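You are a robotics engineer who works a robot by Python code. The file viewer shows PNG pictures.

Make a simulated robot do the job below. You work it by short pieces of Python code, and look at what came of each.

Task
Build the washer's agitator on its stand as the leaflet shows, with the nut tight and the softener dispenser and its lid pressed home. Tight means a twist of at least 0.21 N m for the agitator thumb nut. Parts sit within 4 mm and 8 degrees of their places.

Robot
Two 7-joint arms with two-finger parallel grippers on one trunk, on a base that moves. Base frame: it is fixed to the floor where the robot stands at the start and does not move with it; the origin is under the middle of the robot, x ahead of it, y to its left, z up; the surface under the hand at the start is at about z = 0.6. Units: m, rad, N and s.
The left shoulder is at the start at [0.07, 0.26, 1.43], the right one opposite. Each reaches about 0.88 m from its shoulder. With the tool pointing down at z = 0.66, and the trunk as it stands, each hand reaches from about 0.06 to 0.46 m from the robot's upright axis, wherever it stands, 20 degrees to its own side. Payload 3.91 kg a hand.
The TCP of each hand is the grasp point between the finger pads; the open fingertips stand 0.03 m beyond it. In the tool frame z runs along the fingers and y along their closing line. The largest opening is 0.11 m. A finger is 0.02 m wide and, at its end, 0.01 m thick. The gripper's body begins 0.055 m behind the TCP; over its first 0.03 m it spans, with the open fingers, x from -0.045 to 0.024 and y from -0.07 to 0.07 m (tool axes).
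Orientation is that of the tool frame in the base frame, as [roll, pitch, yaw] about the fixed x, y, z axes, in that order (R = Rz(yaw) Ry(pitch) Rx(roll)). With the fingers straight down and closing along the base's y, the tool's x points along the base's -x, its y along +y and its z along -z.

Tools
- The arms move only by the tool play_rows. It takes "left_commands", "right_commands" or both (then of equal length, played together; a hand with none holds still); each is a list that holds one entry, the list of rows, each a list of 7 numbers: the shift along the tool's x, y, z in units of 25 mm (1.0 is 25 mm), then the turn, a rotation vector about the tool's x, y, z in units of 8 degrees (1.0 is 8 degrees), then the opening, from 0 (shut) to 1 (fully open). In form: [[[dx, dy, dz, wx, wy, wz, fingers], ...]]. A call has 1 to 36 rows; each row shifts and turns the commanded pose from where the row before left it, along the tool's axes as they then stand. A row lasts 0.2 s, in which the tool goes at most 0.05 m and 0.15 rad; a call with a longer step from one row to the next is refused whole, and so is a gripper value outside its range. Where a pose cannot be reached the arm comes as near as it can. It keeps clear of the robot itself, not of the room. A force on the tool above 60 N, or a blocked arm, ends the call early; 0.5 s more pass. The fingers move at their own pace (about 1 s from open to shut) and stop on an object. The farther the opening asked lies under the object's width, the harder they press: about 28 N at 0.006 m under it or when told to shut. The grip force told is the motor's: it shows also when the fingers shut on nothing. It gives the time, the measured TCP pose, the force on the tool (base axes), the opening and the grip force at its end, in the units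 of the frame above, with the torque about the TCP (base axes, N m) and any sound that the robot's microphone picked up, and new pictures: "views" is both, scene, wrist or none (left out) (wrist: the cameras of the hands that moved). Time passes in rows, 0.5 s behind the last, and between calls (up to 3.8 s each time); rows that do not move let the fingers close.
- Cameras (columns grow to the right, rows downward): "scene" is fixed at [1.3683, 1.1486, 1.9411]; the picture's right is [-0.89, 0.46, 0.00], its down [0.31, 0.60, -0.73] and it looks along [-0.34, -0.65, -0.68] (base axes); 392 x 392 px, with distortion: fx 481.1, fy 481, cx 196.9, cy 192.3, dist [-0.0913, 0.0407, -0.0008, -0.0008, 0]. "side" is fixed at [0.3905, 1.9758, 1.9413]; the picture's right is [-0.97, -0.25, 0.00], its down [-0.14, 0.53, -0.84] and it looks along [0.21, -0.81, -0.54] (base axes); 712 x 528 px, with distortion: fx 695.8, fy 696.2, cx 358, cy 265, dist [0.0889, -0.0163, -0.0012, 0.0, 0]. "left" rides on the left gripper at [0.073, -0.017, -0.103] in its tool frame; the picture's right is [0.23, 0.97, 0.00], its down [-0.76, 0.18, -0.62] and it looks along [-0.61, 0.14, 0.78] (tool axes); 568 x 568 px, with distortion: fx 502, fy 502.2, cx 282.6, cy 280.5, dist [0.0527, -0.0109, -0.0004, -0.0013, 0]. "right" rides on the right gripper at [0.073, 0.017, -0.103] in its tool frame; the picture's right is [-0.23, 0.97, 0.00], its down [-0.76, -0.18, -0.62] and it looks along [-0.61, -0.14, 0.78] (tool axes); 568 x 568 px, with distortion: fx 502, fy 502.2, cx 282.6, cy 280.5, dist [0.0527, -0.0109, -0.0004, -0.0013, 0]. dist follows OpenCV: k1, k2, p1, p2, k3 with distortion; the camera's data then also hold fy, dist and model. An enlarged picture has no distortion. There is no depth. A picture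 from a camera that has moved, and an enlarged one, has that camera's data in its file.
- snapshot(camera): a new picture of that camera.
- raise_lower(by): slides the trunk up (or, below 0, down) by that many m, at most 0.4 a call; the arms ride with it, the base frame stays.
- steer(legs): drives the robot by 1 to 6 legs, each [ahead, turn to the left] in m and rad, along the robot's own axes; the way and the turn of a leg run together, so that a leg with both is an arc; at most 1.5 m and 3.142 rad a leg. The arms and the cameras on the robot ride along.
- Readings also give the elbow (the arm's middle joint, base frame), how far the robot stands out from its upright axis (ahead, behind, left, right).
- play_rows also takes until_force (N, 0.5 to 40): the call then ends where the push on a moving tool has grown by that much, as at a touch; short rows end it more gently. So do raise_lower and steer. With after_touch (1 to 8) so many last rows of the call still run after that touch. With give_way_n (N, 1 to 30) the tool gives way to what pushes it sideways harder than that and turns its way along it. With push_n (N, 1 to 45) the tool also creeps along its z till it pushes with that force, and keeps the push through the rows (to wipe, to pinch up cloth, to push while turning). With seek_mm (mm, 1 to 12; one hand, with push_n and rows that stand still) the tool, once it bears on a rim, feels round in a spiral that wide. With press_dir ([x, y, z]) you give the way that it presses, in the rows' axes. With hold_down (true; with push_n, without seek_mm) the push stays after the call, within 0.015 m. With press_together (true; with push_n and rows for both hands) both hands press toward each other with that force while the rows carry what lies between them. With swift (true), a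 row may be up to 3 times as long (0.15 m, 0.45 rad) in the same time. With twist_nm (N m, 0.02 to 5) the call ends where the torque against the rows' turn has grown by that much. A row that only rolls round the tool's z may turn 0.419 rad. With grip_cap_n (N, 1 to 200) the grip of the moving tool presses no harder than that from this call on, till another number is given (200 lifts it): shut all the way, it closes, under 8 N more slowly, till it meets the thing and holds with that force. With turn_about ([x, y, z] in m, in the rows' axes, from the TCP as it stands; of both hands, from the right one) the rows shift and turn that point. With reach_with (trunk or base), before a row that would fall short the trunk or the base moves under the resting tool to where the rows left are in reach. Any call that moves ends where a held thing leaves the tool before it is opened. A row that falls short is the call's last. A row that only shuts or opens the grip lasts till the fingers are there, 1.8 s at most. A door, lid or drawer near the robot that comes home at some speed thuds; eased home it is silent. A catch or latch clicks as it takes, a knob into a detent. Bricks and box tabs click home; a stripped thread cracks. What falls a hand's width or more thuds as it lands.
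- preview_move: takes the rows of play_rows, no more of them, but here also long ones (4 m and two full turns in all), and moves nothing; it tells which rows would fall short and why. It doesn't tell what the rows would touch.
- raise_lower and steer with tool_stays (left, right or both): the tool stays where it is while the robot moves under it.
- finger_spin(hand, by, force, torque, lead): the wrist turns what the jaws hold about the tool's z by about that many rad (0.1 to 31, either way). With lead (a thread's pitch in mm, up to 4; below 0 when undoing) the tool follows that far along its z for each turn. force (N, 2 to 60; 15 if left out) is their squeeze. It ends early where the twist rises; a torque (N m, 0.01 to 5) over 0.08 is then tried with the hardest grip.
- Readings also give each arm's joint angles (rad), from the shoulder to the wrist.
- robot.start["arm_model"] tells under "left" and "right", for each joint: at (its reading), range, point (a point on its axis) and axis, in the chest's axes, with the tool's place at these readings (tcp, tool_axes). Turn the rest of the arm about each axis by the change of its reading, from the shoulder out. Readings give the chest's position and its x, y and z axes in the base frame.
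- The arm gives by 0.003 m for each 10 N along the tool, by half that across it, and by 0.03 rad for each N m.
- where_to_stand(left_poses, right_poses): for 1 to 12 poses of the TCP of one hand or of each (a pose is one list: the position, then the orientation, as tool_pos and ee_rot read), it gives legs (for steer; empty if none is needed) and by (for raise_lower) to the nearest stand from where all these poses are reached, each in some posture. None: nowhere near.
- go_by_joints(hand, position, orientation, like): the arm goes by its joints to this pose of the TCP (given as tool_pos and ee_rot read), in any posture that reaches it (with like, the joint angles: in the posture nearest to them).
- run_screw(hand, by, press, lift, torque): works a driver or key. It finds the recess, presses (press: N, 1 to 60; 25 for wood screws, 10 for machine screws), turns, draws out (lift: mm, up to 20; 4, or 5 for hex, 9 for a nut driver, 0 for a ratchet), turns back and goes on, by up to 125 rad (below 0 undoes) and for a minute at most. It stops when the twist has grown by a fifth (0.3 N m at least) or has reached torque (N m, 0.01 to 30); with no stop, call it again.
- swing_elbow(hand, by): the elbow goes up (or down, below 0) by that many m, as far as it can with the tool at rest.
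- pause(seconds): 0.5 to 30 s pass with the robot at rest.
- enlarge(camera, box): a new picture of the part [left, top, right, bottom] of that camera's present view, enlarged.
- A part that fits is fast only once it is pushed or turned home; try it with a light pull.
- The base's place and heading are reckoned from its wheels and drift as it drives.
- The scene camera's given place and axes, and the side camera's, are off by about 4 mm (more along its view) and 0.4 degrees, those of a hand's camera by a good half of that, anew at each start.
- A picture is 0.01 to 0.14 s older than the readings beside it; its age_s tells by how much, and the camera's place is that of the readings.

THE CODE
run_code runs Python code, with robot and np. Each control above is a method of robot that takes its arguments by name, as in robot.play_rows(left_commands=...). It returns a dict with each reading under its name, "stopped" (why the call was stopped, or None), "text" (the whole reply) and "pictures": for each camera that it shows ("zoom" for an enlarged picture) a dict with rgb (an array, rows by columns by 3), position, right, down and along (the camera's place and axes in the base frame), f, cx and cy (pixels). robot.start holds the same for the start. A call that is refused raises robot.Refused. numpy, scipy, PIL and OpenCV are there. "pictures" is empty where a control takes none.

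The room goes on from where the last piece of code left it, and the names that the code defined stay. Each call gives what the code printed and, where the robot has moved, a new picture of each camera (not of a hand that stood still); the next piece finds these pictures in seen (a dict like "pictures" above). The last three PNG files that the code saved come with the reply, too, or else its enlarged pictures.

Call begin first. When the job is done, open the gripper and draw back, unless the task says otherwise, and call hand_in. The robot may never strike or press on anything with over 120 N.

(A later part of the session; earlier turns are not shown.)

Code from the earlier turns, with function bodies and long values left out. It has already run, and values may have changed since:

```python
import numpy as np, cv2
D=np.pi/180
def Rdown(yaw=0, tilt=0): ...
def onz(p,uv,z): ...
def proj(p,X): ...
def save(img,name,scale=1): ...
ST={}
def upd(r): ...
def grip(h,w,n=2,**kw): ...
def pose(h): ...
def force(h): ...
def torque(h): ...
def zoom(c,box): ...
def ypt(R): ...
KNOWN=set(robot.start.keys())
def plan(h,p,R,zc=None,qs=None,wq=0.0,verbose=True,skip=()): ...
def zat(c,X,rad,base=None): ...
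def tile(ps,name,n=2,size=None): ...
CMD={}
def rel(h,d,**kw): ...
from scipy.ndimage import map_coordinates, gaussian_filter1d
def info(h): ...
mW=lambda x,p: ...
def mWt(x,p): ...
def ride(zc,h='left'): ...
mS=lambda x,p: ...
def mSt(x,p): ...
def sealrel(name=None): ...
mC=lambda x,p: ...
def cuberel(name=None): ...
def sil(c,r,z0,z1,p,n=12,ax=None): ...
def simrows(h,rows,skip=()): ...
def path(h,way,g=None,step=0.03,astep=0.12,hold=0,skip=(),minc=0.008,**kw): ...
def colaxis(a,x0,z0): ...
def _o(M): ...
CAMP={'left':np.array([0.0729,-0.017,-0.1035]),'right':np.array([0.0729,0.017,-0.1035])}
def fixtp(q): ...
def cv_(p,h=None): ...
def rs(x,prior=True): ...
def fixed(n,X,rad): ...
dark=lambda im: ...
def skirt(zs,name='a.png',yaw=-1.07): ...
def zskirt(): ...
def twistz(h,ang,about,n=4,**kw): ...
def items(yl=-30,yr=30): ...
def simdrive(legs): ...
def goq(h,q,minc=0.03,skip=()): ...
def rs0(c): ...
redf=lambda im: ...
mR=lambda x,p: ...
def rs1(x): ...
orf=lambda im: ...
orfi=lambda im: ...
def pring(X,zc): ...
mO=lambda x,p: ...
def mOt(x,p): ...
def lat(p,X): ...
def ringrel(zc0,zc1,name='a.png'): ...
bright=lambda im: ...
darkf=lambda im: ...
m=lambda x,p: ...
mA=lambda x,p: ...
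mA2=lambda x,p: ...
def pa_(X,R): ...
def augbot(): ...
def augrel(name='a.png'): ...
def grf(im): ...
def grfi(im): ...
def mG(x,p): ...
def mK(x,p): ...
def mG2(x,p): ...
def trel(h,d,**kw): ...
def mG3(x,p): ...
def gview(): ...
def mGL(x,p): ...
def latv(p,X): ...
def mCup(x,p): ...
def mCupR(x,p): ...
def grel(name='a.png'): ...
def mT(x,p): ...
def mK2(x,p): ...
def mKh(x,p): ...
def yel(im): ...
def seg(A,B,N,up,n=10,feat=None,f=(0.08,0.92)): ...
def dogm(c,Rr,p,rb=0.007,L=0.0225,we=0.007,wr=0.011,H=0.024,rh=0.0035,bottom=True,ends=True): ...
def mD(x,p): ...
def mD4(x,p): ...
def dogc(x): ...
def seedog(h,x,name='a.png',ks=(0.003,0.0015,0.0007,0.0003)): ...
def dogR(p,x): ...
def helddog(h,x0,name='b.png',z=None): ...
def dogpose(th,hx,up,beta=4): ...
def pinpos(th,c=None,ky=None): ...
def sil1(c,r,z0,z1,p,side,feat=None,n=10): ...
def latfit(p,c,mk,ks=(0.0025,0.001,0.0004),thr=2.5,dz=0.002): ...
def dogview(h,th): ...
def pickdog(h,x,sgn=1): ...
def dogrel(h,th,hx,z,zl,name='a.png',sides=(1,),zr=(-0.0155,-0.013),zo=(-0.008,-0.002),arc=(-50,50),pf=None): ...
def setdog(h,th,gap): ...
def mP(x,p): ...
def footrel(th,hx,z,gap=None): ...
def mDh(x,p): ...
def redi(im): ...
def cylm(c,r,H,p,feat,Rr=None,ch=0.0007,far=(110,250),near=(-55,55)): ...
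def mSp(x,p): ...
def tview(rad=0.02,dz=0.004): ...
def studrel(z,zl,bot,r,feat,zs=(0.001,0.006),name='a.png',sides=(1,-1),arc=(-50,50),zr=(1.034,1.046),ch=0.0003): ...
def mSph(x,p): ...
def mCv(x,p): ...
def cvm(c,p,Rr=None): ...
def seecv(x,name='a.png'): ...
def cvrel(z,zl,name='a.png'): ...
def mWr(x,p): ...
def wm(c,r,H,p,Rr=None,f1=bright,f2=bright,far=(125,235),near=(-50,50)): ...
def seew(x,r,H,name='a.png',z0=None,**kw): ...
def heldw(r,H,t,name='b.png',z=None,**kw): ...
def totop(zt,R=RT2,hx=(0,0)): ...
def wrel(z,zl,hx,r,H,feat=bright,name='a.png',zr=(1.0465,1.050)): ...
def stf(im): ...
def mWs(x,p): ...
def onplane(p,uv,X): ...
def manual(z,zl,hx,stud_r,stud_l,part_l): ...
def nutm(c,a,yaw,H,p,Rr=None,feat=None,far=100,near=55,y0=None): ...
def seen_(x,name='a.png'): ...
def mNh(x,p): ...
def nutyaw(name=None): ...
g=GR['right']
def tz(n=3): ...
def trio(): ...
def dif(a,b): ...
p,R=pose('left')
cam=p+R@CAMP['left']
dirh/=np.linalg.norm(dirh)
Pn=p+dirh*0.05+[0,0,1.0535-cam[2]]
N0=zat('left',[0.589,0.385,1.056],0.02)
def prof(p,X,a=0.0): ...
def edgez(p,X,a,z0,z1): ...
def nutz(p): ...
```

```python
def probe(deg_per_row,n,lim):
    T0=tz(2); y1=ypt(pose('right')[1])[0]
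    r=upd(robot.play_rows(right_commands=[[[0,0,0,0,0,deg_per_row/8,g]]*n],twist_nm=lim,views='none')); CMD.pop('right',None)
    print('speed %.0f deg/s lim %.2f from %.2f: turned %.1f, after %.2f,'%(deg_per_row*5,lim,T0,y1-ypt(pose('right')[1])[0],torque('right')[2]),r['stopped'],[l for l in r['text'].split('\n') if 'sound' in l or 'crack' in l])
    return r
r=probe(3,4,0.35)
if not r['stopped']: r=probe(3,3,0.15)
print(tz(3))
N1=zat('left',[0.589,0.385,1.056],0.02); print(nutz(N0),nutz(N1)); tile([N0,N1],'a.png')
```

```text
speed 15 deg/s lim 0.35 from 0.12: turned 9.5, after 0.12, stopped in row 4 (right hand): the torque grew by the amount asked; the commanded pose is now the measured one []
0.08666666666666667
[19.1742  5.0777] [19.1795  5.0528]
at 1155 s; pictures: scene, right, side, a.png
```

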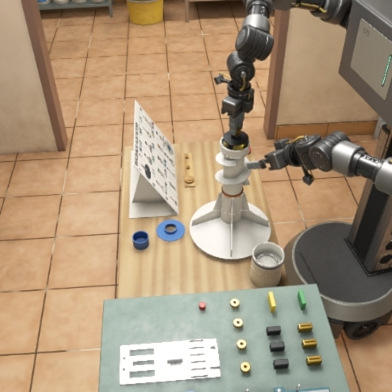

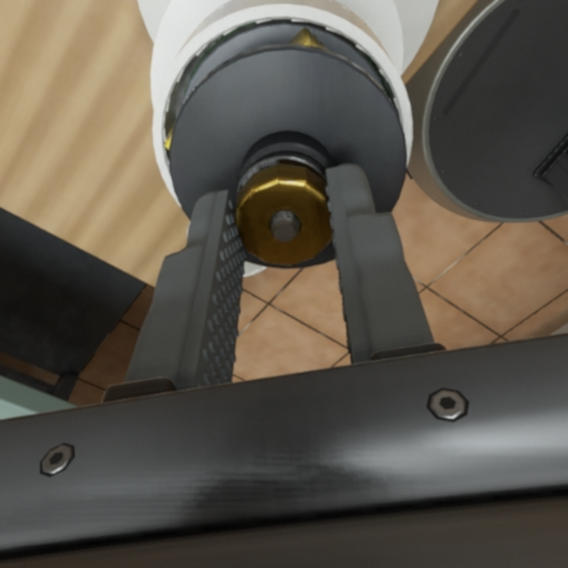

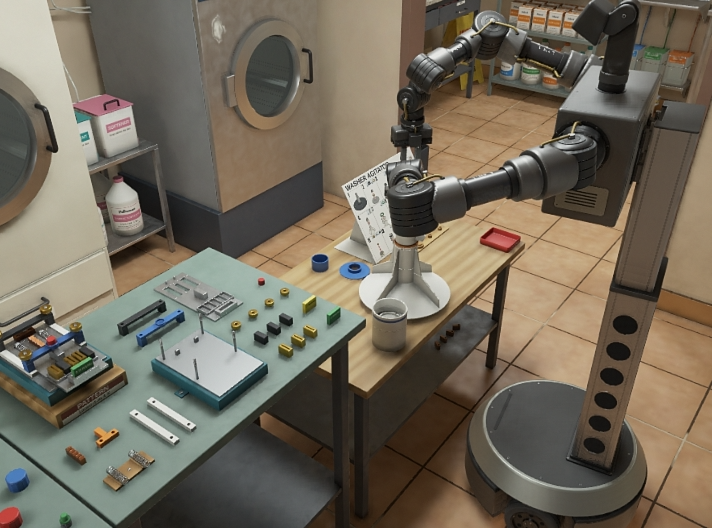

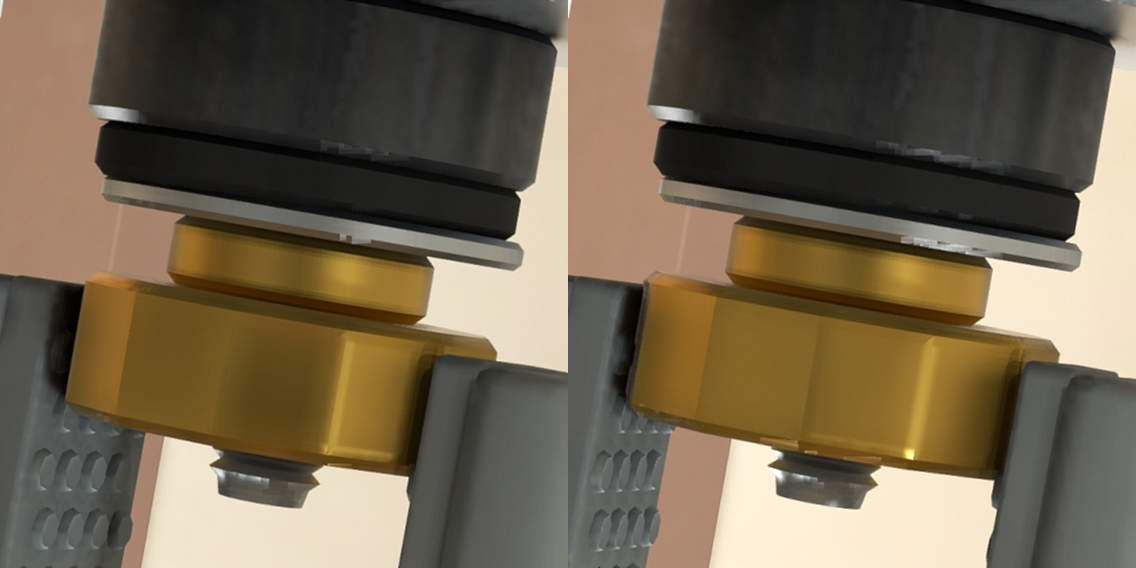

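```python
import inspect, time
print(pose('right')[0], ypt(pose('right')[1]))
grip('right',0.046,5)
print(pose('right')[0], force('right') if callable(force) else '')
rel('right',(0,0,0.05))
print(pose('right')[0])
```

```text
[0.5885 0.3845 1.0894] [139.4017  -0.6303  -0.3204]
 right t 1156.2 p [0.5888 0.3847 1.0892] ypt [139.   -0.7  -0.2] F [-0.3 -0.5 -0.1] T [-0.02 -0.02 -0.02] w 0.0464 gf 0.1 zc 1.2897 stop None
   > left_mean force: [0.01, 0.06, 0.01]
   > right_mean force: [-0.14, -0.06, -0.09]
[0.5888 0.3847 1.0892] [-0.343  -0.4715 -0.1   ]
 right t 1157.1 p [0.5882 0.3854 1.1393] ypt [139.   -0.7  -0.2] F [-0.4 -0.2 -0.4] T [-0.    0.01 -0.01] w 0.0464 gf 0.1 zc 1.2906 stop None
[0.5882 0.3854 1.1393]
at 1157 s; pictures: scene, right, side
```

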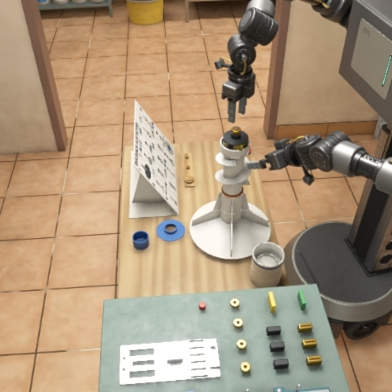

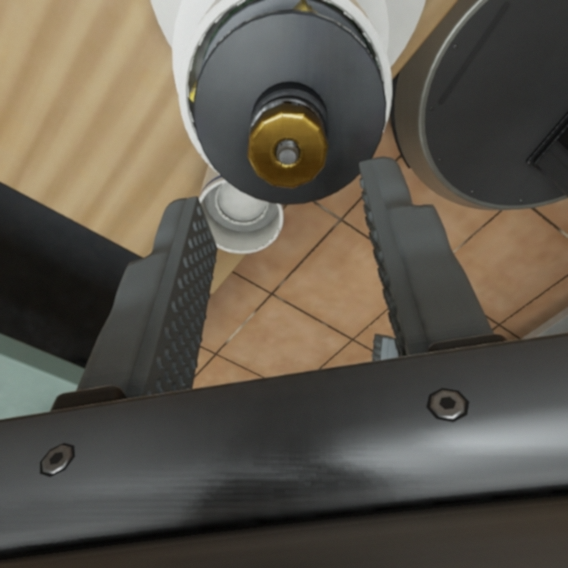

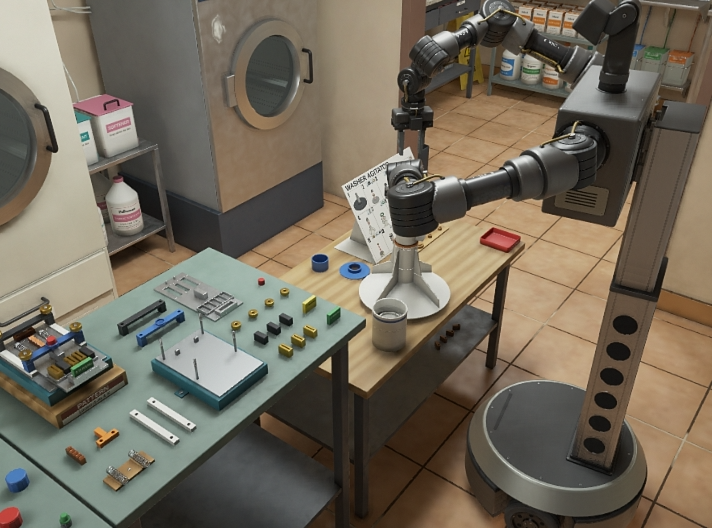

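View /workdir/runs/start0/l1.png

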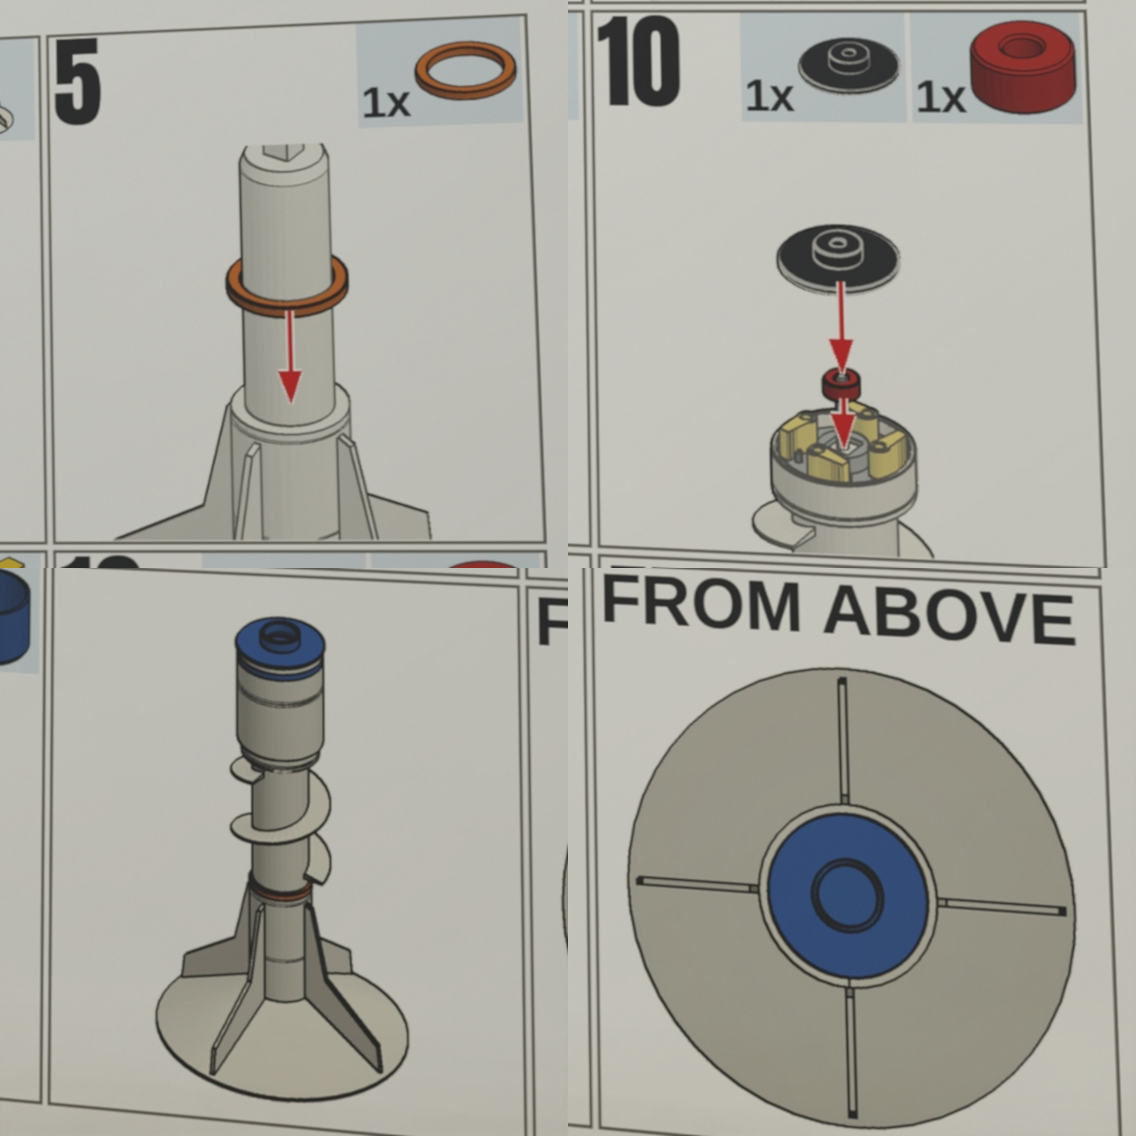

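View /workdir/runs/start0/l0.png

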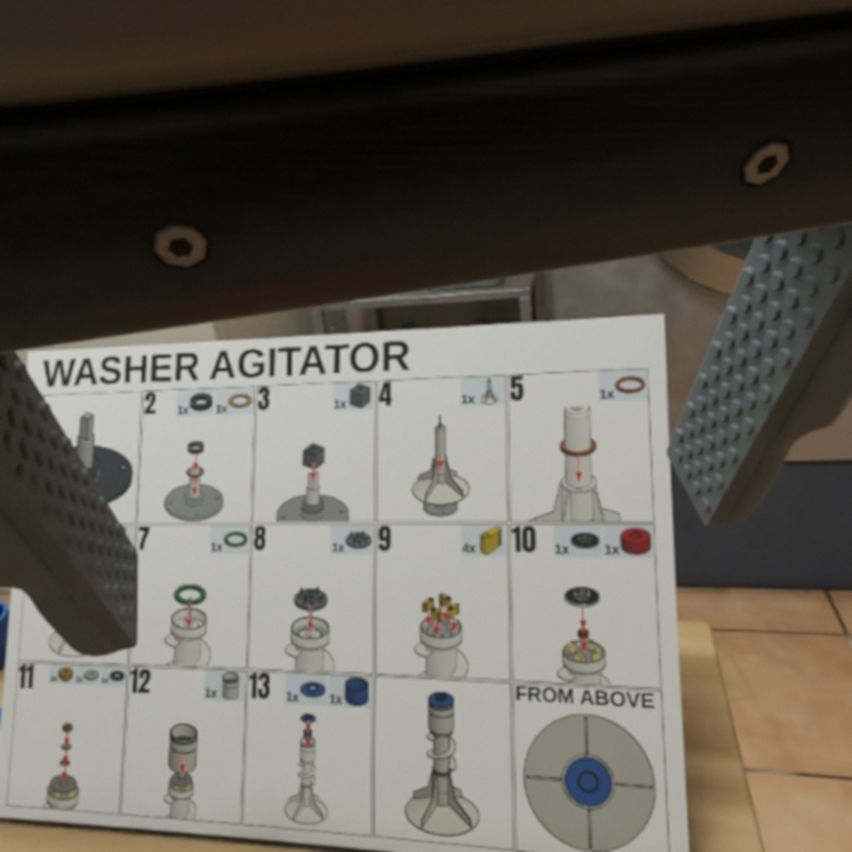

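View /workdir/runs/start0

```text
686M	/workdir/runs/start0
656K	/workdir/runs/start0/a.png
1.5M	/workdir/runs/start0/b.png
700K	/workdir/runs/start0/c.png
616K	/workdir/runs/start0/l0.png
1.3M	/workdir/runs/start0/l1.png
648K	/workdir/runs/start0/l2.png
296K	/workdir/runs/start0/l3.png
4.0K	/workdir/runs/start0/lib.py
4.0K	/workdir/runs/start0/lib10.py
4.0K	/workdir/runs/start0/lib11.py
4.0K	/workdir/runs/start0/lib12.py
4.0K	/workdir/runs/start0/lib13.py
4.0K	/workdir/runs/start0/lib2.py
4.0K	/workdir/runs/start0/lib3.py
4.0K	/workdir/runs/start0/lib4.py
4.0K	/workdir/runs/start0/lib5.py
4.0K	/workdir/runs/start0/lib6.py
4.0K	/workdir/runs/start0/lib7.py
4.0K	/workdir/runs/start0/lib8.py
8.0K	/workdir/runs/start0/lib9.py
4.0K	/workdir/runs/start0/n.png
4.0K	/workdir/runs/start0/now.json
498M	/workdir/runs/start0/pics
4.0K	/workdir/runs/start0/pics/000_left.json
372K	/workdir/runs/start0/pics/000_left.png
4.0K	/workdir/runs/start0/pics/000_right.json
364K	/workdir/runs/start0/pics/000_right.png
4.0K	/workdir/runs/start0/pics/000_scene.json
216K	/workdir/runs/start0/pics/000_scene.png
4.0K	/workdir/runs/start0/pics/000_side.json
560K	/workdir/runs/start0/pics/000_side.png
4.0K	/workdir/runs/start0/pics/001_left.json
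364K	/workdir/runs/start0/pics/001_left.png
4.0K	/workdir/runs/start0/pics/001_right.json
368K	/workdir/runs/start0/pics/001_right.png
4.0K	/workdir/runs/start0/pics/001_scene.json
216K	/workdir/runs/start0/pics/001_scene.png
4.0K	/workdir/runs/start0/pics/001_side.json
560K	/workdir/runs/start0/pics/001_side.png
4.0K	/workdir/runs/start0/pics/002_zoom.json
532K	/workdir/runs/start0/pics/002_zoom.png
4.0K	/workdir/runs/start0/pics/003_zoom.json
552K	/workdir/runs/start0/pics/003_zoom.png
4.0K	/workdir/runs/start0/pics/004_zoom.json
220K	/workdir/runs/start0/pics/004_zoom.png
4.0K	/workdir/runs/start0/pics/005_zoom.json
488K	/workdir/runs/start0/pics/005_zoom.png
4.0K	/workdir/runs/start0/pics/006_zoom.json
360K	/workdir/runs/start0/pics/006_zoom.png
4.0K	/workdir/runs/start0/pics/007_zoom.json
352K	/workdir/runs/start0/pics/007_zoom.png
4.0K	/workdir/runs/start0/pics/009_left.json
368K	/workdir/runs/start0/pics/009_left.png
4.0K	/workdir/runs/start0/pics/009_right.json
368K	/workdir/runs/start0/pics/009_right.png
4.0K	/workdir/runs/start0/pics/009_scene.json
220K	/workdir/runs/start0/pics/009_scene.png
4.0K	/workdir/runs/start0/pics/009_side.json
560K	/workdir/runs/start0/pics/009_side.png
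4.0K	/workdir/runs/start0/pics/010_zoom.json
328K	/workdir/runs/start0/pics/010_zoom.png
4.0K	/workdir/runs/start0/pics/011_zoom.json
340K	/workdir/runs/start0/pics/011_zoom.png
4.0K	/workdir/runs/start0/pics/012_zoom.json
324K	/workdir/runs/start0/pics/012_zoom.png
4.0K	/workdir/runs/start0/pics/013_zoom.json
332K	/workdir/runs/start0/pics/013_zoom.png
4.0K	/workdir/runs/start0/pics/014_zoom.json
336K	/workdir/runs/start0/pics/014_zoom.png
4.0K	/workdir/runs/start0/pics/015_zoom.json
336K	/workdir/runs/start0/pics/015_zoom.png
4.0K	/workdir/runs/start0/pics/016_zoom.json
336K	/workdir/runs/start0/pics/016_zoom.png
4.0K	/workdir/runs/start0/pics/017_zoom.json
332K	/workdir/runs/start0/pics/017_zoom.png
4.0K	/workdir/runs/start0/pics/018_zoom.json
340K	/workdir/runs/start0/pics/018_zoom.png
4.0K	/workdir/runs/start0/pics/019_zoom.json
332K	/workdir/runs/start0/pics/019_zoom.png
4.0K	/workdir/runs/start0/pics/020_zoom.json
328K	/workdir/runs/start0/pics/020_zoom.png
4.0K	/workdir/runs/start0/pics/021_zoom.json
332K	/workdir/runs/start0/pics/021_zoom.png
4.0K	/workdir/runs/start0/pics/022_right.json
360K	/workdir/runs/start0/pics/022_right.png
4.0K	/workdir/runs/start0/pics/023_left.json
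368K	/workdir/runs/start0/pics/023_left.png
4.0K	/workdir/runs/start0/pics/023_right.json
364K	/workdir/runs/start0/pics/023_right.png
4.0K	/workdir/runs/start0/pics/023_scene.json
216K	/workdir/runs/start0/pics/023_scene.png
4.0K	/workdir/runs/start0/pics/023_side.json
560K	/workdir/runs/start0/pics/023_side.png
4.0K	/workdir/runs/start0/pics/024_zoom.json
328K	/workdir/runs/start0/pics/024_zoom.png
4.0K	/workdir/runs/start0/pics/025_zoom.json
336K	/workdir/runs/start0/pics/025_zoom.png
4.0K	/workdir/runs/start0/pics/026_zoom.json
332K	/workdir/runs/start0/pics/026_zoom.png
4.0K	/workdir/runs/start0/pics/027_zoom.json
344K	/workdir/runs/start0/pics/027_zoom.png
4.0K	/workdir/runs/start0/pics/028_zoom.json
344K	/workdir/runs/start0/pics/028_zoom.png
4.0K	/workdir/runs/start0/pics/029_zoom.json
344K	/workdir/runs/start0/pics/029_zoom.png
4.0K	/workdir/runs/start0/pics/030_zoom.json
316K	/workdir/runs/start0/pics/030_zoom.png
4.0K	/workdir/runs/start0/pics/031_zoom.json
328K	/workdir/runs/start0/pics/031_zoom.png
4.0K	/workdir/runs/start0/pics/032_zoom.json
460K	/workdir/runs/start0/pics/032_zoom.png
4.0K	/workdir/runs/start0/pics/033_zoom.json
192K	/workdir/runs/start0/pics/033_zoom.png
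4.0K	/workdir/runs/start0/pics/034_right.json
360K	/workdir/runs/start0/pics/034_right.png
4.0K	/workdir/runs/start0/pics/035_left.json
372K	/workdir/runs/start0/pics/035_left.png
4.0K	/workdir/runs/start0/pics/036_left.json
376K	/workdir/runs/start0/pics/036_left.png
4.0K	/workdir/runs/start0/pics/036_right.json
364K	/workdir/runs/start0/pics/036_right.png
4.0K	/workdir/runs/start0/pics/036_scene.json
220K	/workdir/runs/start0/pics/036_scene.png
4.0K	/workdir/runs/start0/pics/036_side.json
564K	/workdir/runs/start0/pics/036_side.png
4.0K	/workdir/runs/start0/pics/039_scene.json
212K	/workdir/runs/start0/pics/039_scene.png
4.0K	/workdir/runs/start0/pics/040_left.json
344K	/workdir/runs/start0/pics/040_left.png
4.0K	/workdir/runs/start0/pics/040_right.json
348K	/workdir/runs/start0/pics/040_right.png
4.0K	/workdir/runs/start0/pics/040_scene.json
212K	/workdir/runs/start0/pics/040_scene.png
4.0K	/workdir/runs/start0/pics/040_side.json
552K	/workdir/runs/start0/pics/040_side.png
4.0K	/workdir/runs/start0/pics/042_left.json
336K	/workdir/runs/start0/pics/042_left.png
4.0K	/workdir/runs/start0/pics/042_right.json
352K	/workdir/runs/start0/pics/042_right.png
4.0K	/workdir/runs/start0/pics/042_scene.json
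212K	/workdir/runs/start0/pics/042_scene.png
4.0K	/workdir/runs/start0/pics/042_side.json
552K	/workdir/runs/start0/pics/042_side.png
4.0K	/workdir/runs/start0/pics/047_zoom.json
512K	/workdir/runs/start0/pics/047_zoom.png
4.0K	/workdir/runs/start0/pics/048_left.json
340K	/workdir/runs/start0/pics/048_left.png
4.0K	/workdir/runs/start0/pics/048_right.json
352K	/workdir/runs/start0/pics/048_right.png
4.0K	/workdir/runs/start0/pics/048_scene.json
212K	/workdir/runs/start0/pics/048_scene.png
4.0K	/workdir/runs/start0/pics/048_side.json
552K	/workdir/runs/start0/pics/048_side.png
4.0K	/workdir/runs/start0/pics/050_left.json
352K	/workdir/runs/start0/pics/050_left.png
4.0K	/workdir/runs/start0/pics/050_right.json
348K	/workdir/runs/start0/pics/050_right.png
4.0K	/workdir/runs/start0/pics/050_scene.json
212K	/workdir/runs/start0/pics/050_scene.png
4.0K	/workdir/runs/start0/pics/050_side.json
548K	/workdir/runs/start0/pics/050_side.png
4.0K	/workdir/runs/start0/pics/052_scene.json
220K	/workdir/runs/start0/pics/052_scene.png
4.0K	/workdir/runs/start0/pics/053_left.json
384K	/workdir/runs/start0/pics/053_left.png
4.0K	/workdir/runs/start0/pics/053_right.json
368K	/workdir/runs/start0/pics/053_right.png
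4.0K	/workdir/runs/start0/pics/053_scene.json
220K	/workdir/runs/start0/pics/053_scene.png
4.0K	/workdir/runs/start0/pics/053_side.json
544K	/workdir/runs/start0/pics/053_side.png
4.0K	/workdir/runs/start0/pics/055_left.json
376K	/workdir/runs/start0/pics/055_left.png
4.0K	/workdir/runs/start0/pics/055_right.json
360K	/workdir/runs/start0/pics/055_right.png
4.0K	/workdir/runs/start0/pics/055_scene.json
216K	/workdir/runs/start0/pics/055_scene.png
4.0K	/workdir/runs/start0/pics/055_side.json
544K	/workdir/runs/start0/pics/055_side.png
4.0K	/workdir/runs/start0/pics/058_left.json
< truncated lines 182-2606 >
4.0K	/workdir/runs/start0/pics/921_right.json
340K	/workdir/runs/start0/pics/921_right.png
4.0K	/workdir/runs/start0/pics/921_scene.json
216K	/workdir/runs/start0/pics/921_scene.png
4.0K	/workdir/runs/start0/pics/921_side.json
552K	/workdir/runs/start0/pics/921_side.png
4.0K	/workdir/runs/start0/pics/923_right.json
328K	/workdir/runs/start0/pics/923_right.png
4.0K	/workdir/runs/start0/pics/924_zoom.json
340K	/workdir/runs/start0/pics/924_zoom.png
4.0K	/workdir/runs/start0/pics/925_left.json
400K	/workdir/runs/start0/pics/925_left.png
4.0K	/workdir/runs/start0/pics/925_right.json
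332K	/workdir/runs/start0/pics/925_right.png
4.0K	/workdir/runs/start0/pics/925_scene.json
216K	/workdir/runs/start0/pics/925_scene.png
4.0K	/workdir/runs/start0/pics/925_side.json
552K	/workdir/runs/start0/pics/925_side.png
4.0K	/workdir/runs/start0/pics/928_right.json
328K	/workdir/runs/start0/pics/928_right.png
4.0K	/workdir/runs/start0/pics/929_zoom.json
336K	/workdir/runs/start0/pics/929_zoom.png
4.0K	/workdir/runs/start0/pics/930_left.json
396K	/workdir/runs/start0/pics/930_left.png
4.0K	/workdir/runs/start0/pics/930_right.json
328K	/workdir/runs/start0/pics/930_right.png
4.0K	/workdir/runs/start0/pics/930_scene.json
216K	/workdir/runs/start0/pics/930_scene.png
4.0K	/workdir/runs/start0/pics/930_side.json
552K	/workdir/runs/start0/pics/930_side.png
4.0K	/workdir/runs/start0/pics/934_right.json
332K	/workdir/runs/start0/pics/934_right.png
4.0K	/workdir/runs/start0/pics/935_zoom.json
344K	/workdir/runs/start0/pics/935_zoom.png
4.0K	/workdir/runs/start0/pics/936_left.json
396K	/workdir/runs/start0/pics/936_left.png
4.0K	/workdir/runs/start0/pics/936_right.json
332K	/workdir/runs/start0/pics/936_right.png
4.0K	/workdir/runs/start0/pics/936_scene.json
216K	/workdir/runs/start0/pics/936_scene.png
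4.0K	/workdir/runs/start0/pics/936_side.json
552K	/workdir/runs/start0/pics/936_side.png
4.0K	/workdir/runs/start0/pics/939_right.json
372K	/workdir/runs/start0/pics/939_right.png
4.0K	/workdir/runs/start0/pics/940_zoom.json
364K	/workdir/runs/start0/pics/940_zoom.png
4.0K	/workdir/runs/start0/pics/941_left.json
396K	/workdir/runs/start0/pics/941_left.png
4.0K	/workdir/runs/start0/pics/942_zoom.json
384K	/workdir/runs/start0/pics/942_zoom.png
4.0K	/workdir/runs/start0/pics/943_left.json
396K	/workdir/runs/start0/pics/943_left.png
4.0K	/workdir/runs/start0/pics/943_right.json
368K	/workdir/runs/start0/pics/943_right.png
4.0K	/workdir/runs/start0/pics/943_scene.json
216K	/workdir/runs/start0/pics/943_scene.png
4.0K	/workdir/runs/start0/pics/943_side.json
552K	/workdir/runs/start0/pics/943_side.png
4.0K	/workdir/runs/start0/pics/945_right.json
364K	/workdir/runs/start0/pics/945_right.png
4.0K	/workdir/runs/start0/pics/946_zoom.json
364K	/workdir/runs/start0/pics/946_zoom.png
4.0K	/workdir/runs/start0/pics/947_left.json
404K	/workdir/runs/start0/pics/947_left.png
4.0K	/workdir/runs/start0/pics/948_zoom.json
360K	/workdir/runs/start0/pics/948_zoom.png
4.0K	/workdir/runs/start0/pics/949_left.json
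404K	/workdir/runs/start0/pics/949_left.png
4.0K	/workdir/runs/start0/pics/949_right.json
368K	/workdir/runs/start0/pics/949_right.png
4.0K	/workdir/runs/start0/pics/949_scene.json
216K	/workdir/runs/start0/pics/949_scene.png
4.0K	/workdir/runs/start0/pics/949_side.json
552K	/workdir/runs/start0/pics/949_side.png
4.0K	/workdir/runs/start0/pics/951_right.json
372K	/workdir/runs/start0/pics/951_right.png
4.0K	/workdir/runs/start0/pics/952_zoom.json
368K	/workdir/runs/start0/pics/952_zoom.png
4.0K	/workdir/runs/start0/pics/953_left.json
400K	/workdir/runs/start0/pics/953_left.png
4.0K	/workdir/runs/start0/pics/954_zoom.json
356K	/workdir/runs/start0/pics/954_zoom.png
4.0K	/workdir/runs/start0/pics/955_left.json
392K	/workdir/runs/start0/pics/955_left.png
4.0K	/workdir/runs/start0/pics/955_right.json
368K	/workdir/runs/start0/pics/955_right.png
4.0K	/workdir/runs/start0/pics/955_scene.json
216K	/workdir/runs/start0/pics/955_scene.png
4.0K	/workdir/runs/start0/pics/955_side.json
552K	/workdir/runs/start0/pics/955_side.png
4.0K	/workdir/runs/start0/pics/959_right.json
372K	/workdir/runs/start0/pics/959_right.png
4.0K	/workdir/runs/start0/pics/960_zoom.json
372K	/workdir/runs/start0/pics/960_zoom.png
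4.0K	/workdir/runs/start0/pics/961_left.json
392K	/workdir/runs/start0/pics/961_left.png
4.0K	/workdir/runs/start0/pics/962_zoom.json
364K	/workdir/runs/start0/pics/962_zoom.png
4.0K	/workdir/runs/start0/pics/963_left.json
408K	/workdir/runs/start0/pics/963_left.png
4.0K	/workdir/runs/start0/pics/963_right.json
372K	/workdir/runs/start0/pics/963_right.png
4.0K	/workdir/runs/start0/pics/963_scene.json
216K	/workdir/runs/start0/pics/963_scene.png
4.0K	/workdir/runs/start0/pics/963_side.json
552K	/workdir/runs/start0/pics/963_side.png
4.0K	/workdir/runs/start0/pics/967_left.json
404K	/workdir/runs/start0/pics/967_left.png
4.0K	/workdir/runs/start0/pics/967_right.json
380K	/workdir/runs/start0/pics/967_right.png
4.0K	/workdir/runs/start0/pics/967_scene.json
216K	/workdir/runs/start0/pics/967_scene.png
4.0K	/workdir/runs/start0/pics/967_side.json
552K	/workdir/runs/start0/pics/967_side.png
4.0K	/workdir/runs/start0/pics/969_right.json
332K	/workdir/runs/start0/pics/969_right.png
4.0K	/workdir/runs/start0/pics/970_zoom.json
312K	/workdir/runs/start0/pics/970_zoom.png
4.0K	/workdir/runs/start0/pics/972_right.json
328K	/workdir/runs/start0/pics/972_right.png
4.0K	/workdir/runs/start0/pics/973_zoom.json
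324K	/workdir/runs/start0/pics/973_zoom.png
4.0K	/workdir/runs/start0/pics/975_right.json
344K	/workdir/runs/start0/pics/975_right.png
4.0K	/workdir/runs/start0/pics/976_zoom.json
320K	/workdir/runs/start0/pics/976_zoom.png
4.0K	/workdir/runs/start0/pics/977_left.json
404K	/workdir/runs/start0/pics/977_left.png
4.0K	/workdir/runs/start0/pics/977_right.json
344K	/workdir/runs/start0/pics/977_right.png
4.0K	/workdir/runs/start0/pics/977_scene.json
216K	/workdir/runs/start0/pics/977_scene.png
4.0K	/workdir/runs/start0/pics/977_side.json
552K	/workdir/runs/start0/pics/977_side.png
4.0K	/workdir/runs/start0/pics/979_right.json
328K	/workdir/runs/start0/pics/979_right.png
4.0K	/workdir/runs/start0/pics/980_zoom.json
324K	/workdir/runs/start0/pics/980_zoom.png
4.0K	/workdir/runs/start0/pics/981_left.json
392K	/workdir/runs/start0/pics/981_left.png
4.0K	/workdir/runs/start0/pics/981_right.json
328K	/workdir/runs/start0/pics/981_right.png
4.0K	/workdir/runs/start0/pics/981_scene.json
216K	/workdir/runs/start0/pics/981_scene.png
4.0K	/workdir/runs/start0/pics/981_side.json
552K	/workdir/runs/start0/pics/981_side.png
4.0K	/workdir/runs/start0/pics/983_right.json
328K	/workdir/runs/start0/pics/983_right.png
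4.0K	/workdir/runs/start0/pics/984_zoom.json
320K	/workdir/runs/start0/pics/984_zoom.png
4.0K	/workdir/runs/start0/pics/988_right.json
324K	/workdir/runs/start0/pics/988_right.png
4.0K	/workdir/runs/start0/pics/989_zoom.json
320K	/workdir/runs/start0/pics/989_zoom.png
4.0K	/workdir/runs/start0/pics/990_left.json
396K	/workdir/runs/start0/pics/990_left.png
4.0K	/workdir/runs/start0/pics/990_right.json
328K	/workdir/runs/start0/pics/990_right.png
4.0K	/workdir/runs/start0/pics/990_scene.json
216K	/workdir/runs/start0/pics/990_scene.png
4.0K	/workdir/runs/start0/pics/990_side.json
552K	/workdir/runs/start0/pics/990_side.png
4.0K	/workdir/runs/start0/pics/993_right.json
360K	/workdir/runs/start0/pics/993_right.png
4.0K	/workdir/runs/start0/pics/994_zoom.json
356K	/workdir/runs/start0/pics/994_zoom.png
4.0K	/workdir/runs/start0/pics/995_left.json
404K	/workdir/runs/start0/pics/995_left.png
4.0K	/workdir/runs/start0/pics/996_zoom.json
372K	/workdir/runs/start0/pics/996_zoom.png
4.0K	/workdir/runs/start0/pics/997_left.json
404K	/workdir/runs/start0/pics/997_left.png
4.0K	/workdir/runs/start0/pics/997_right.json
360K	/workdir/runs/start0/pics/997_right.png
4.0K	/workdir/runs/start0/pics/997_scene.json
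216K	/workdir/runs/start0/pics/997_scene.png
4.0K	/workdir/runs/start0/pics/997_side.json
552K	/workdir/runs/start0/pics/997_side.png
4.0K	/workdir/runs/start0/pics/999_right.json
360K	/workdir/runs/start0/pics/999_right.png
0	/workdir/runs/start0/printed.txt
```

```python
a=zoom('side',[350,240,470,329]); b=zoom('scene',[185,120,305,300])
save(a['rgb'],'a.png'); save(b['rgb'],'b.png')
from PIL import Image
Image.open('l2.png').save('c.png')
```

```text
at 1157 s; pictures: a.png, b.png, c.png
```

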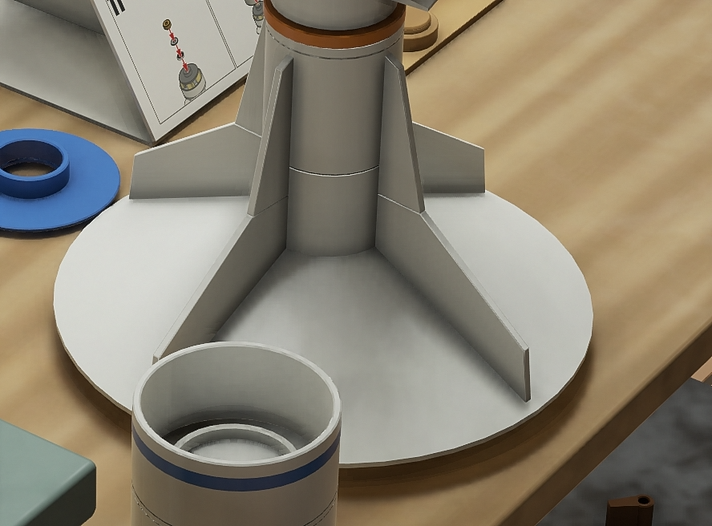

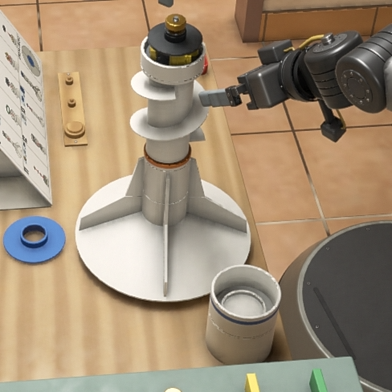

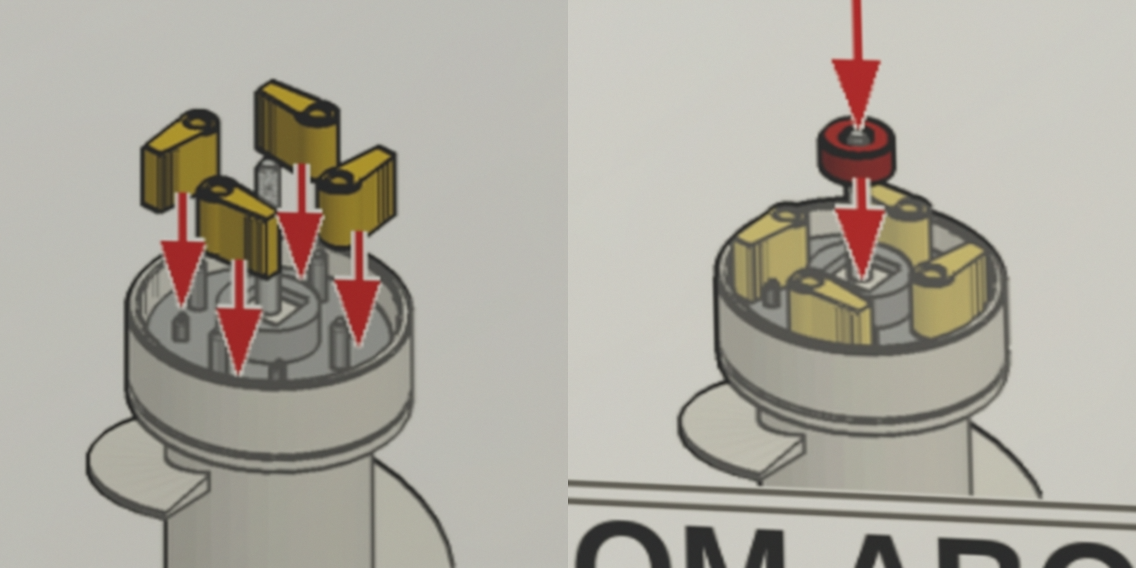

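```python
pa=a
for z in (0.65,0.66,0.67):
    A_=onz(pa,np.array([526.,348.5]),z); B_=onz(pa,np.array([135.,153.]),z); C_=onz(pa,np.array([484.,148.5]),z)
    m=(A_+B_)/2; d=B_-A_; e=m-C_
    print(z,np.round(m,4),'yaw %.1f'%(np.arctan2(d[1],d[0])/D),'r %.4f'%(np.linalg.norm(d)/2),'yaw2 %.1f'%(np.arctan2(e[1],e[0])/D-90),'r2 %.4f'%np.linalg.norm(e))
pb=b
for z in (0.65,0.66,0.67):
    A_=onz(pb,np.array([248.,223.]),z); B_=onz(pb,np.array([80.,220.]),z); C_=onz(pb,np.array([165.,281.]),z)
    m=(A_+B_)/2; d=B_-A_; e=C_-m
    print(z,np.round(m,4),'yaw %.1f'%(np.arctan2(d[1],d[0])/D),'r %.4f'%(np.linalg.norm(d)/2),'yaw2 %.1f'%(np.arctan2(e[1],e[0])/D-90),'r2 %.4f'%np.linalg.norm(e))
import glob,json,os
fs=sorted(glob.glob('pics/*_side.png'),key=os.path.getmtime)
print(len(fs),fs[-40:])
```

```text
0.65 [0.6218 0.3722 0.65  ] yaw -5.6 r 0.1416 yaw2 -6.6 r2 0.1414
0.66 [0.6137 0.3846 0.66  ] yaw -5.6 r 0.1405 yaw2 -6.6 r2 0.1403
0.67 [0.6057 0.397  0.67  ] yaw -5.6 r 0.1394 yaw2 -6.6 r2 0.1392
0.65 [0.5926 0.3783 0.65  ] yaw -5.8 r 0.1436 yaw2 -6.5 r2 0.1326
0.66 [0.5943 0.3877 0.66  ] yaw -5.8 r 0.1425 yaw2 -6.5 r2 0.1316
0.67 [0.5959 0.3971 0.67  ] yaw -5.8 r 0.1414 yaw2 -6.5 r2 0.1306
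188 ['pics/1047_side.png', 'pics/1098_side.png', 'pics/1378_side.png', 'pics/023_side.png', 'pics/977_side.png', 'pics/1065_side.png', 'pics/1240_side.png', 'pics/036_side.png', 'pics/423_side.png', 'pics/709_side.png', 'pics/1510_side.png', 'pics/848_side.png', 'pics/696_side.png', 'pics/499_side.png', 'pics/1573_side.png', 'pics/1143_side.png', 'pics/539_side.png', 'pics/967_side.png', 'pics/1041_side.png', 'pics/879_side.png', 'pics/596_side.png', 'pics/1128_side.png', 'pics/679_side.png', 'pics/1455_side.png', 'pics/1088_side.png', 'pics/589_side.png', 'pics/611_side.png', 'pics/1407_side.png', 'pics/048_side.png', 'pics/1119_side.png', 'pics/862_side.png', 'pics/799_side.png', 'pics/806_side.png', 'pics/357_side.png', 'pics/1449_side.png', 'pics/000_side.png', 'pics/963_side.png', 'pics/557_side.png', 'pics/510_side.png', 'pics/1003_side.png']
at 1157 s; pictures: none, as the robot has not moved
```

```python
info('right'); info('left')
path('right',[((0.588,0.385,1.145),Rdown(100,0)),((0.56,0.33,1.145),Rdown(70,20)),((0.502,0.228,1.131),Rdown(72,45))])
info('right')
path('left',[((0.4755,0.5475,1.091),Rdown(-60,52)),((0.48,0.62,1.03),Rdown(-40,20))])
info('left')
for yaw in (-60,-30,0,30):
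    for zc in (1.1,1.15,1.2):
        print(yaw,end=' '); plan('left',(0.498,0.6065,0.70),Rdown(yaw,0),zc,qs=(-1.1,-0.5,0,0.5,1.1),skip=('disp',))
```

```text
q [2.032, -0.079, -2.005, 1.323, -1.23, 0.546, 0.716] (0.121, 'agis', 13)
   q [1.414, 0.892, -1.665, 2.108, -0.517, -0.106, 1.405] (0.14, 'agi', 12)
 right t 1161.6 p [0.5022 0.2278 1.1293] ypt [72.1 44.7 -0.1] F [-1.1 -0.  -0.6] T [-0.04 -0.02  0.01] w 0.0464 gf 0.0 zc 1.2891 stop None
   q [1.737, 0.927, -1.649, 2.41, -0.81, -0.202, 1.934] (0.216, 'agi', 11)
 left t 1163.7 p [0.4794 0.6193 1.0296] ypt [-40.   19.9  -0. ] F [ 0.3  0.2 -1. ] T [0. 0. 0.] w 0.11 gf 0.0 zc 1.2807 stop None
   q [1.716, 0.85, -1.787, 2.119, -1.105, -0.103, 1.946] (0.181, 'agi', 10)
-60 plan left zc 1.1 cost 0.38 [ 1.51  0.5  -1.98  1.69 -1.14 -0.1   1.53] (0.102, 'tok', 3)
-60 plan left zc 1.15 cost 0.47 [ 1.3   0.5  -1.78  1.56 -1.22 -0.24  1.38] (0.094, 'tok', 3)
-60 plan left zc 1.2 cost 0.40 [ 1.16  0.48 -1.71  1.41 -1.18 -0.3   1.25] (0.103, 'agi2', 10)
-30 plan left zc 1.1 cost 0.39 [ 1.54  0.49 -2.03  1.69 -1.1  -0.09  2.07] (0.094, 'agi2', 10)
-30 plan left zc 1.15 cost 0.37 [ 1.39  0.48 -1.96  1.58 -1.1  -0.17  1.96] (0.094, 'agi2', 10)
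-30 plan left zc 1.2 cost 0.35 [ 1.23  0.46 -1.84  1.43 -1.11 -0.25  1.82] (0.094, 'agi2', 10)
0 plan left zc 1.1 cost 0.51 [ 1.52  0.49 -2.01  1.69 -1.12 -0.09  2.58] (0.092, 'agi2', 10)
0 plan left zc 1.15 cost 0.45 [ 1.39  0.48 -1.96  1.58 -1.1  -0.17  2.49] (0.092, 'agi2', 10)
0 plan left zc 1.2 cost 0.49 [ 1.15  0.48 -1.7   1.41 -1.19 -0.31  2.29] (0.092, 'agi2', 10)
30 no solution 1.1
30 plan left zc 1.15 cost 1.40 [ 1.34  0.49 -1.87  1.57 -1.16 -0.2   2.98] (0.094, 'agi2', 11)
30 plan left zc 1.2 cost 0.57 [ 0.27 -0.02 -0.08  1.55 -0.   -1.82  0.43] (0.094, 'agi2', 11)
at 1164 s; pictures: scene, right, left, side
```

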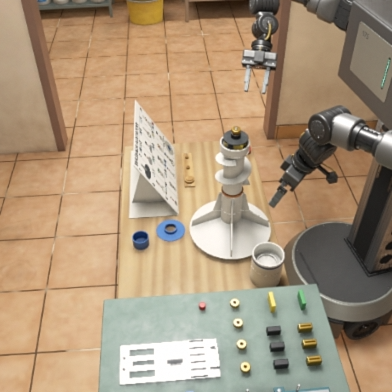

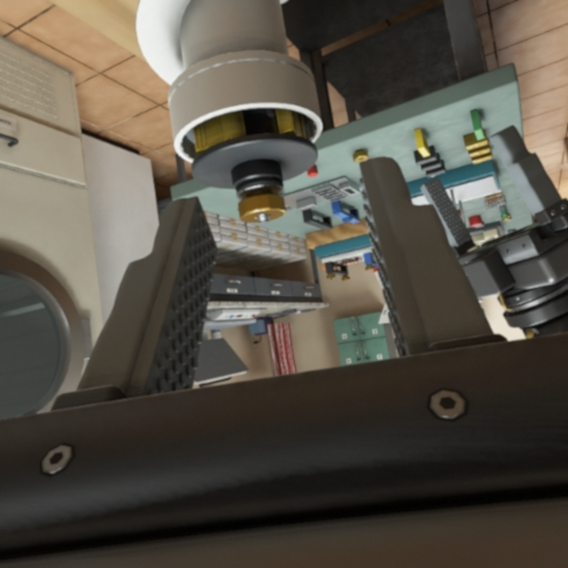

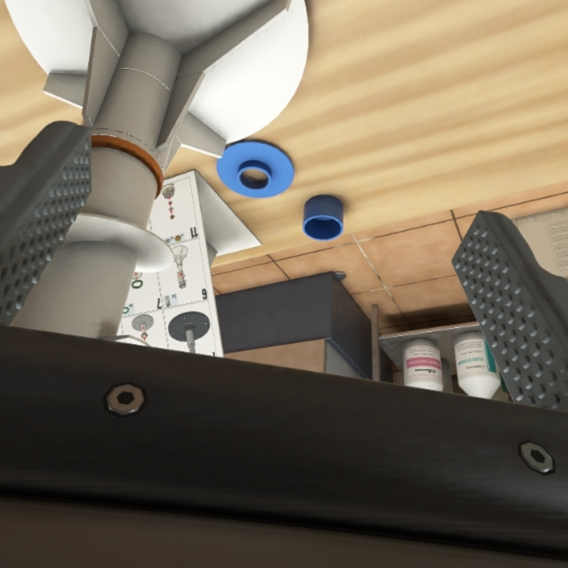

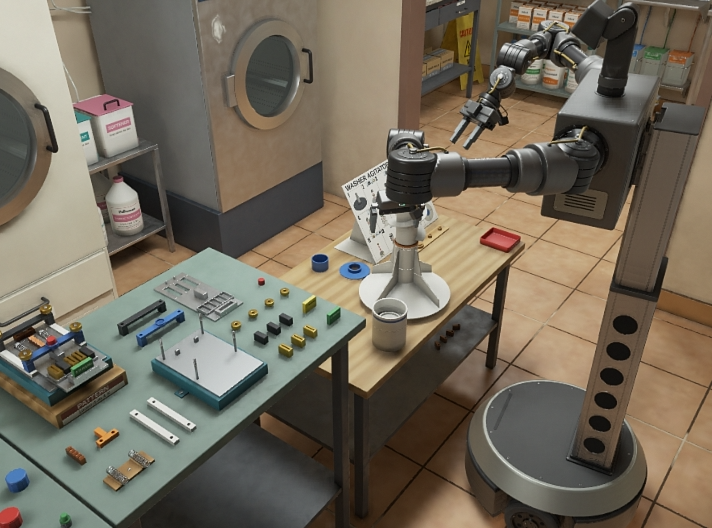

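```python
fs=sorted(glob.glob('pics/*_zoom.png'),key=lambda s:int(os.path.basename(s).split('_')[0]))
fs=[f for f in fs if int(os.path.basename(f).split('_')[0])<260]
print(len(fs))
ims=[]
for f in fs[:100]:
    im=np.array(Image.open(f).convert('RGB').resize((150,150))); cv2.putText(im,os.path.basename(f)[:3],(2,14),cv2.FONT_HERSHEY_SIMPLEX,0.5,(255,0,0),2); ims.append(im)
tile(ims,'a.png',n=10)
```

```text
98
at 1164 s; pictures: a.png
```

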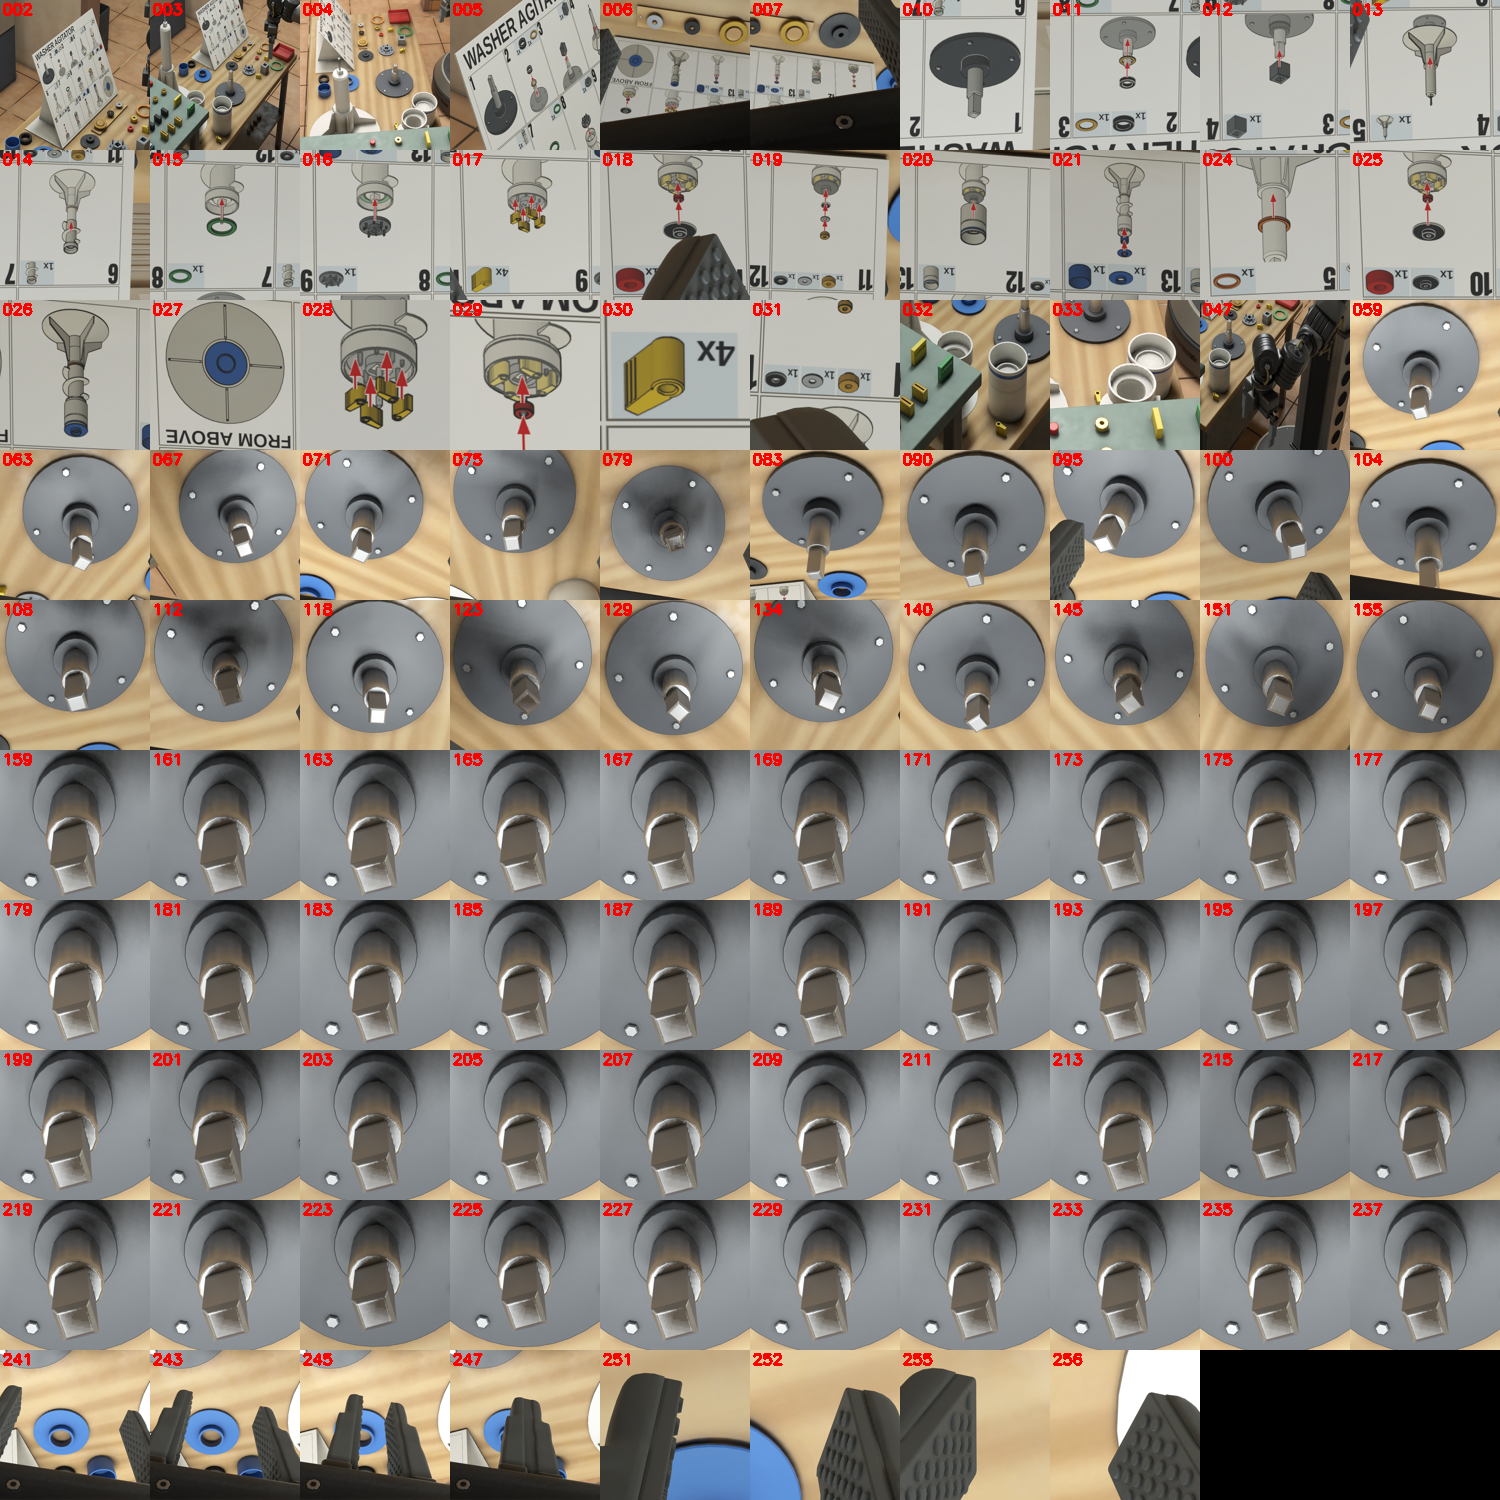

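```python
L=lambda n:np.array(Image.open('pics/%s_zoom.png'%n).convert('RGB'))[::-1,::-1]
tile([L('020'),L('021'),L('026'),L('019')],'a.png',n=2)
im=L('021'); save(im[60:260,200:400],'b.png',4)
im=L('026'); save(im[30:250,170:390],'c.png',4)
```

```text
at 1164 s; pictures: a.png, b.png, c.png
```

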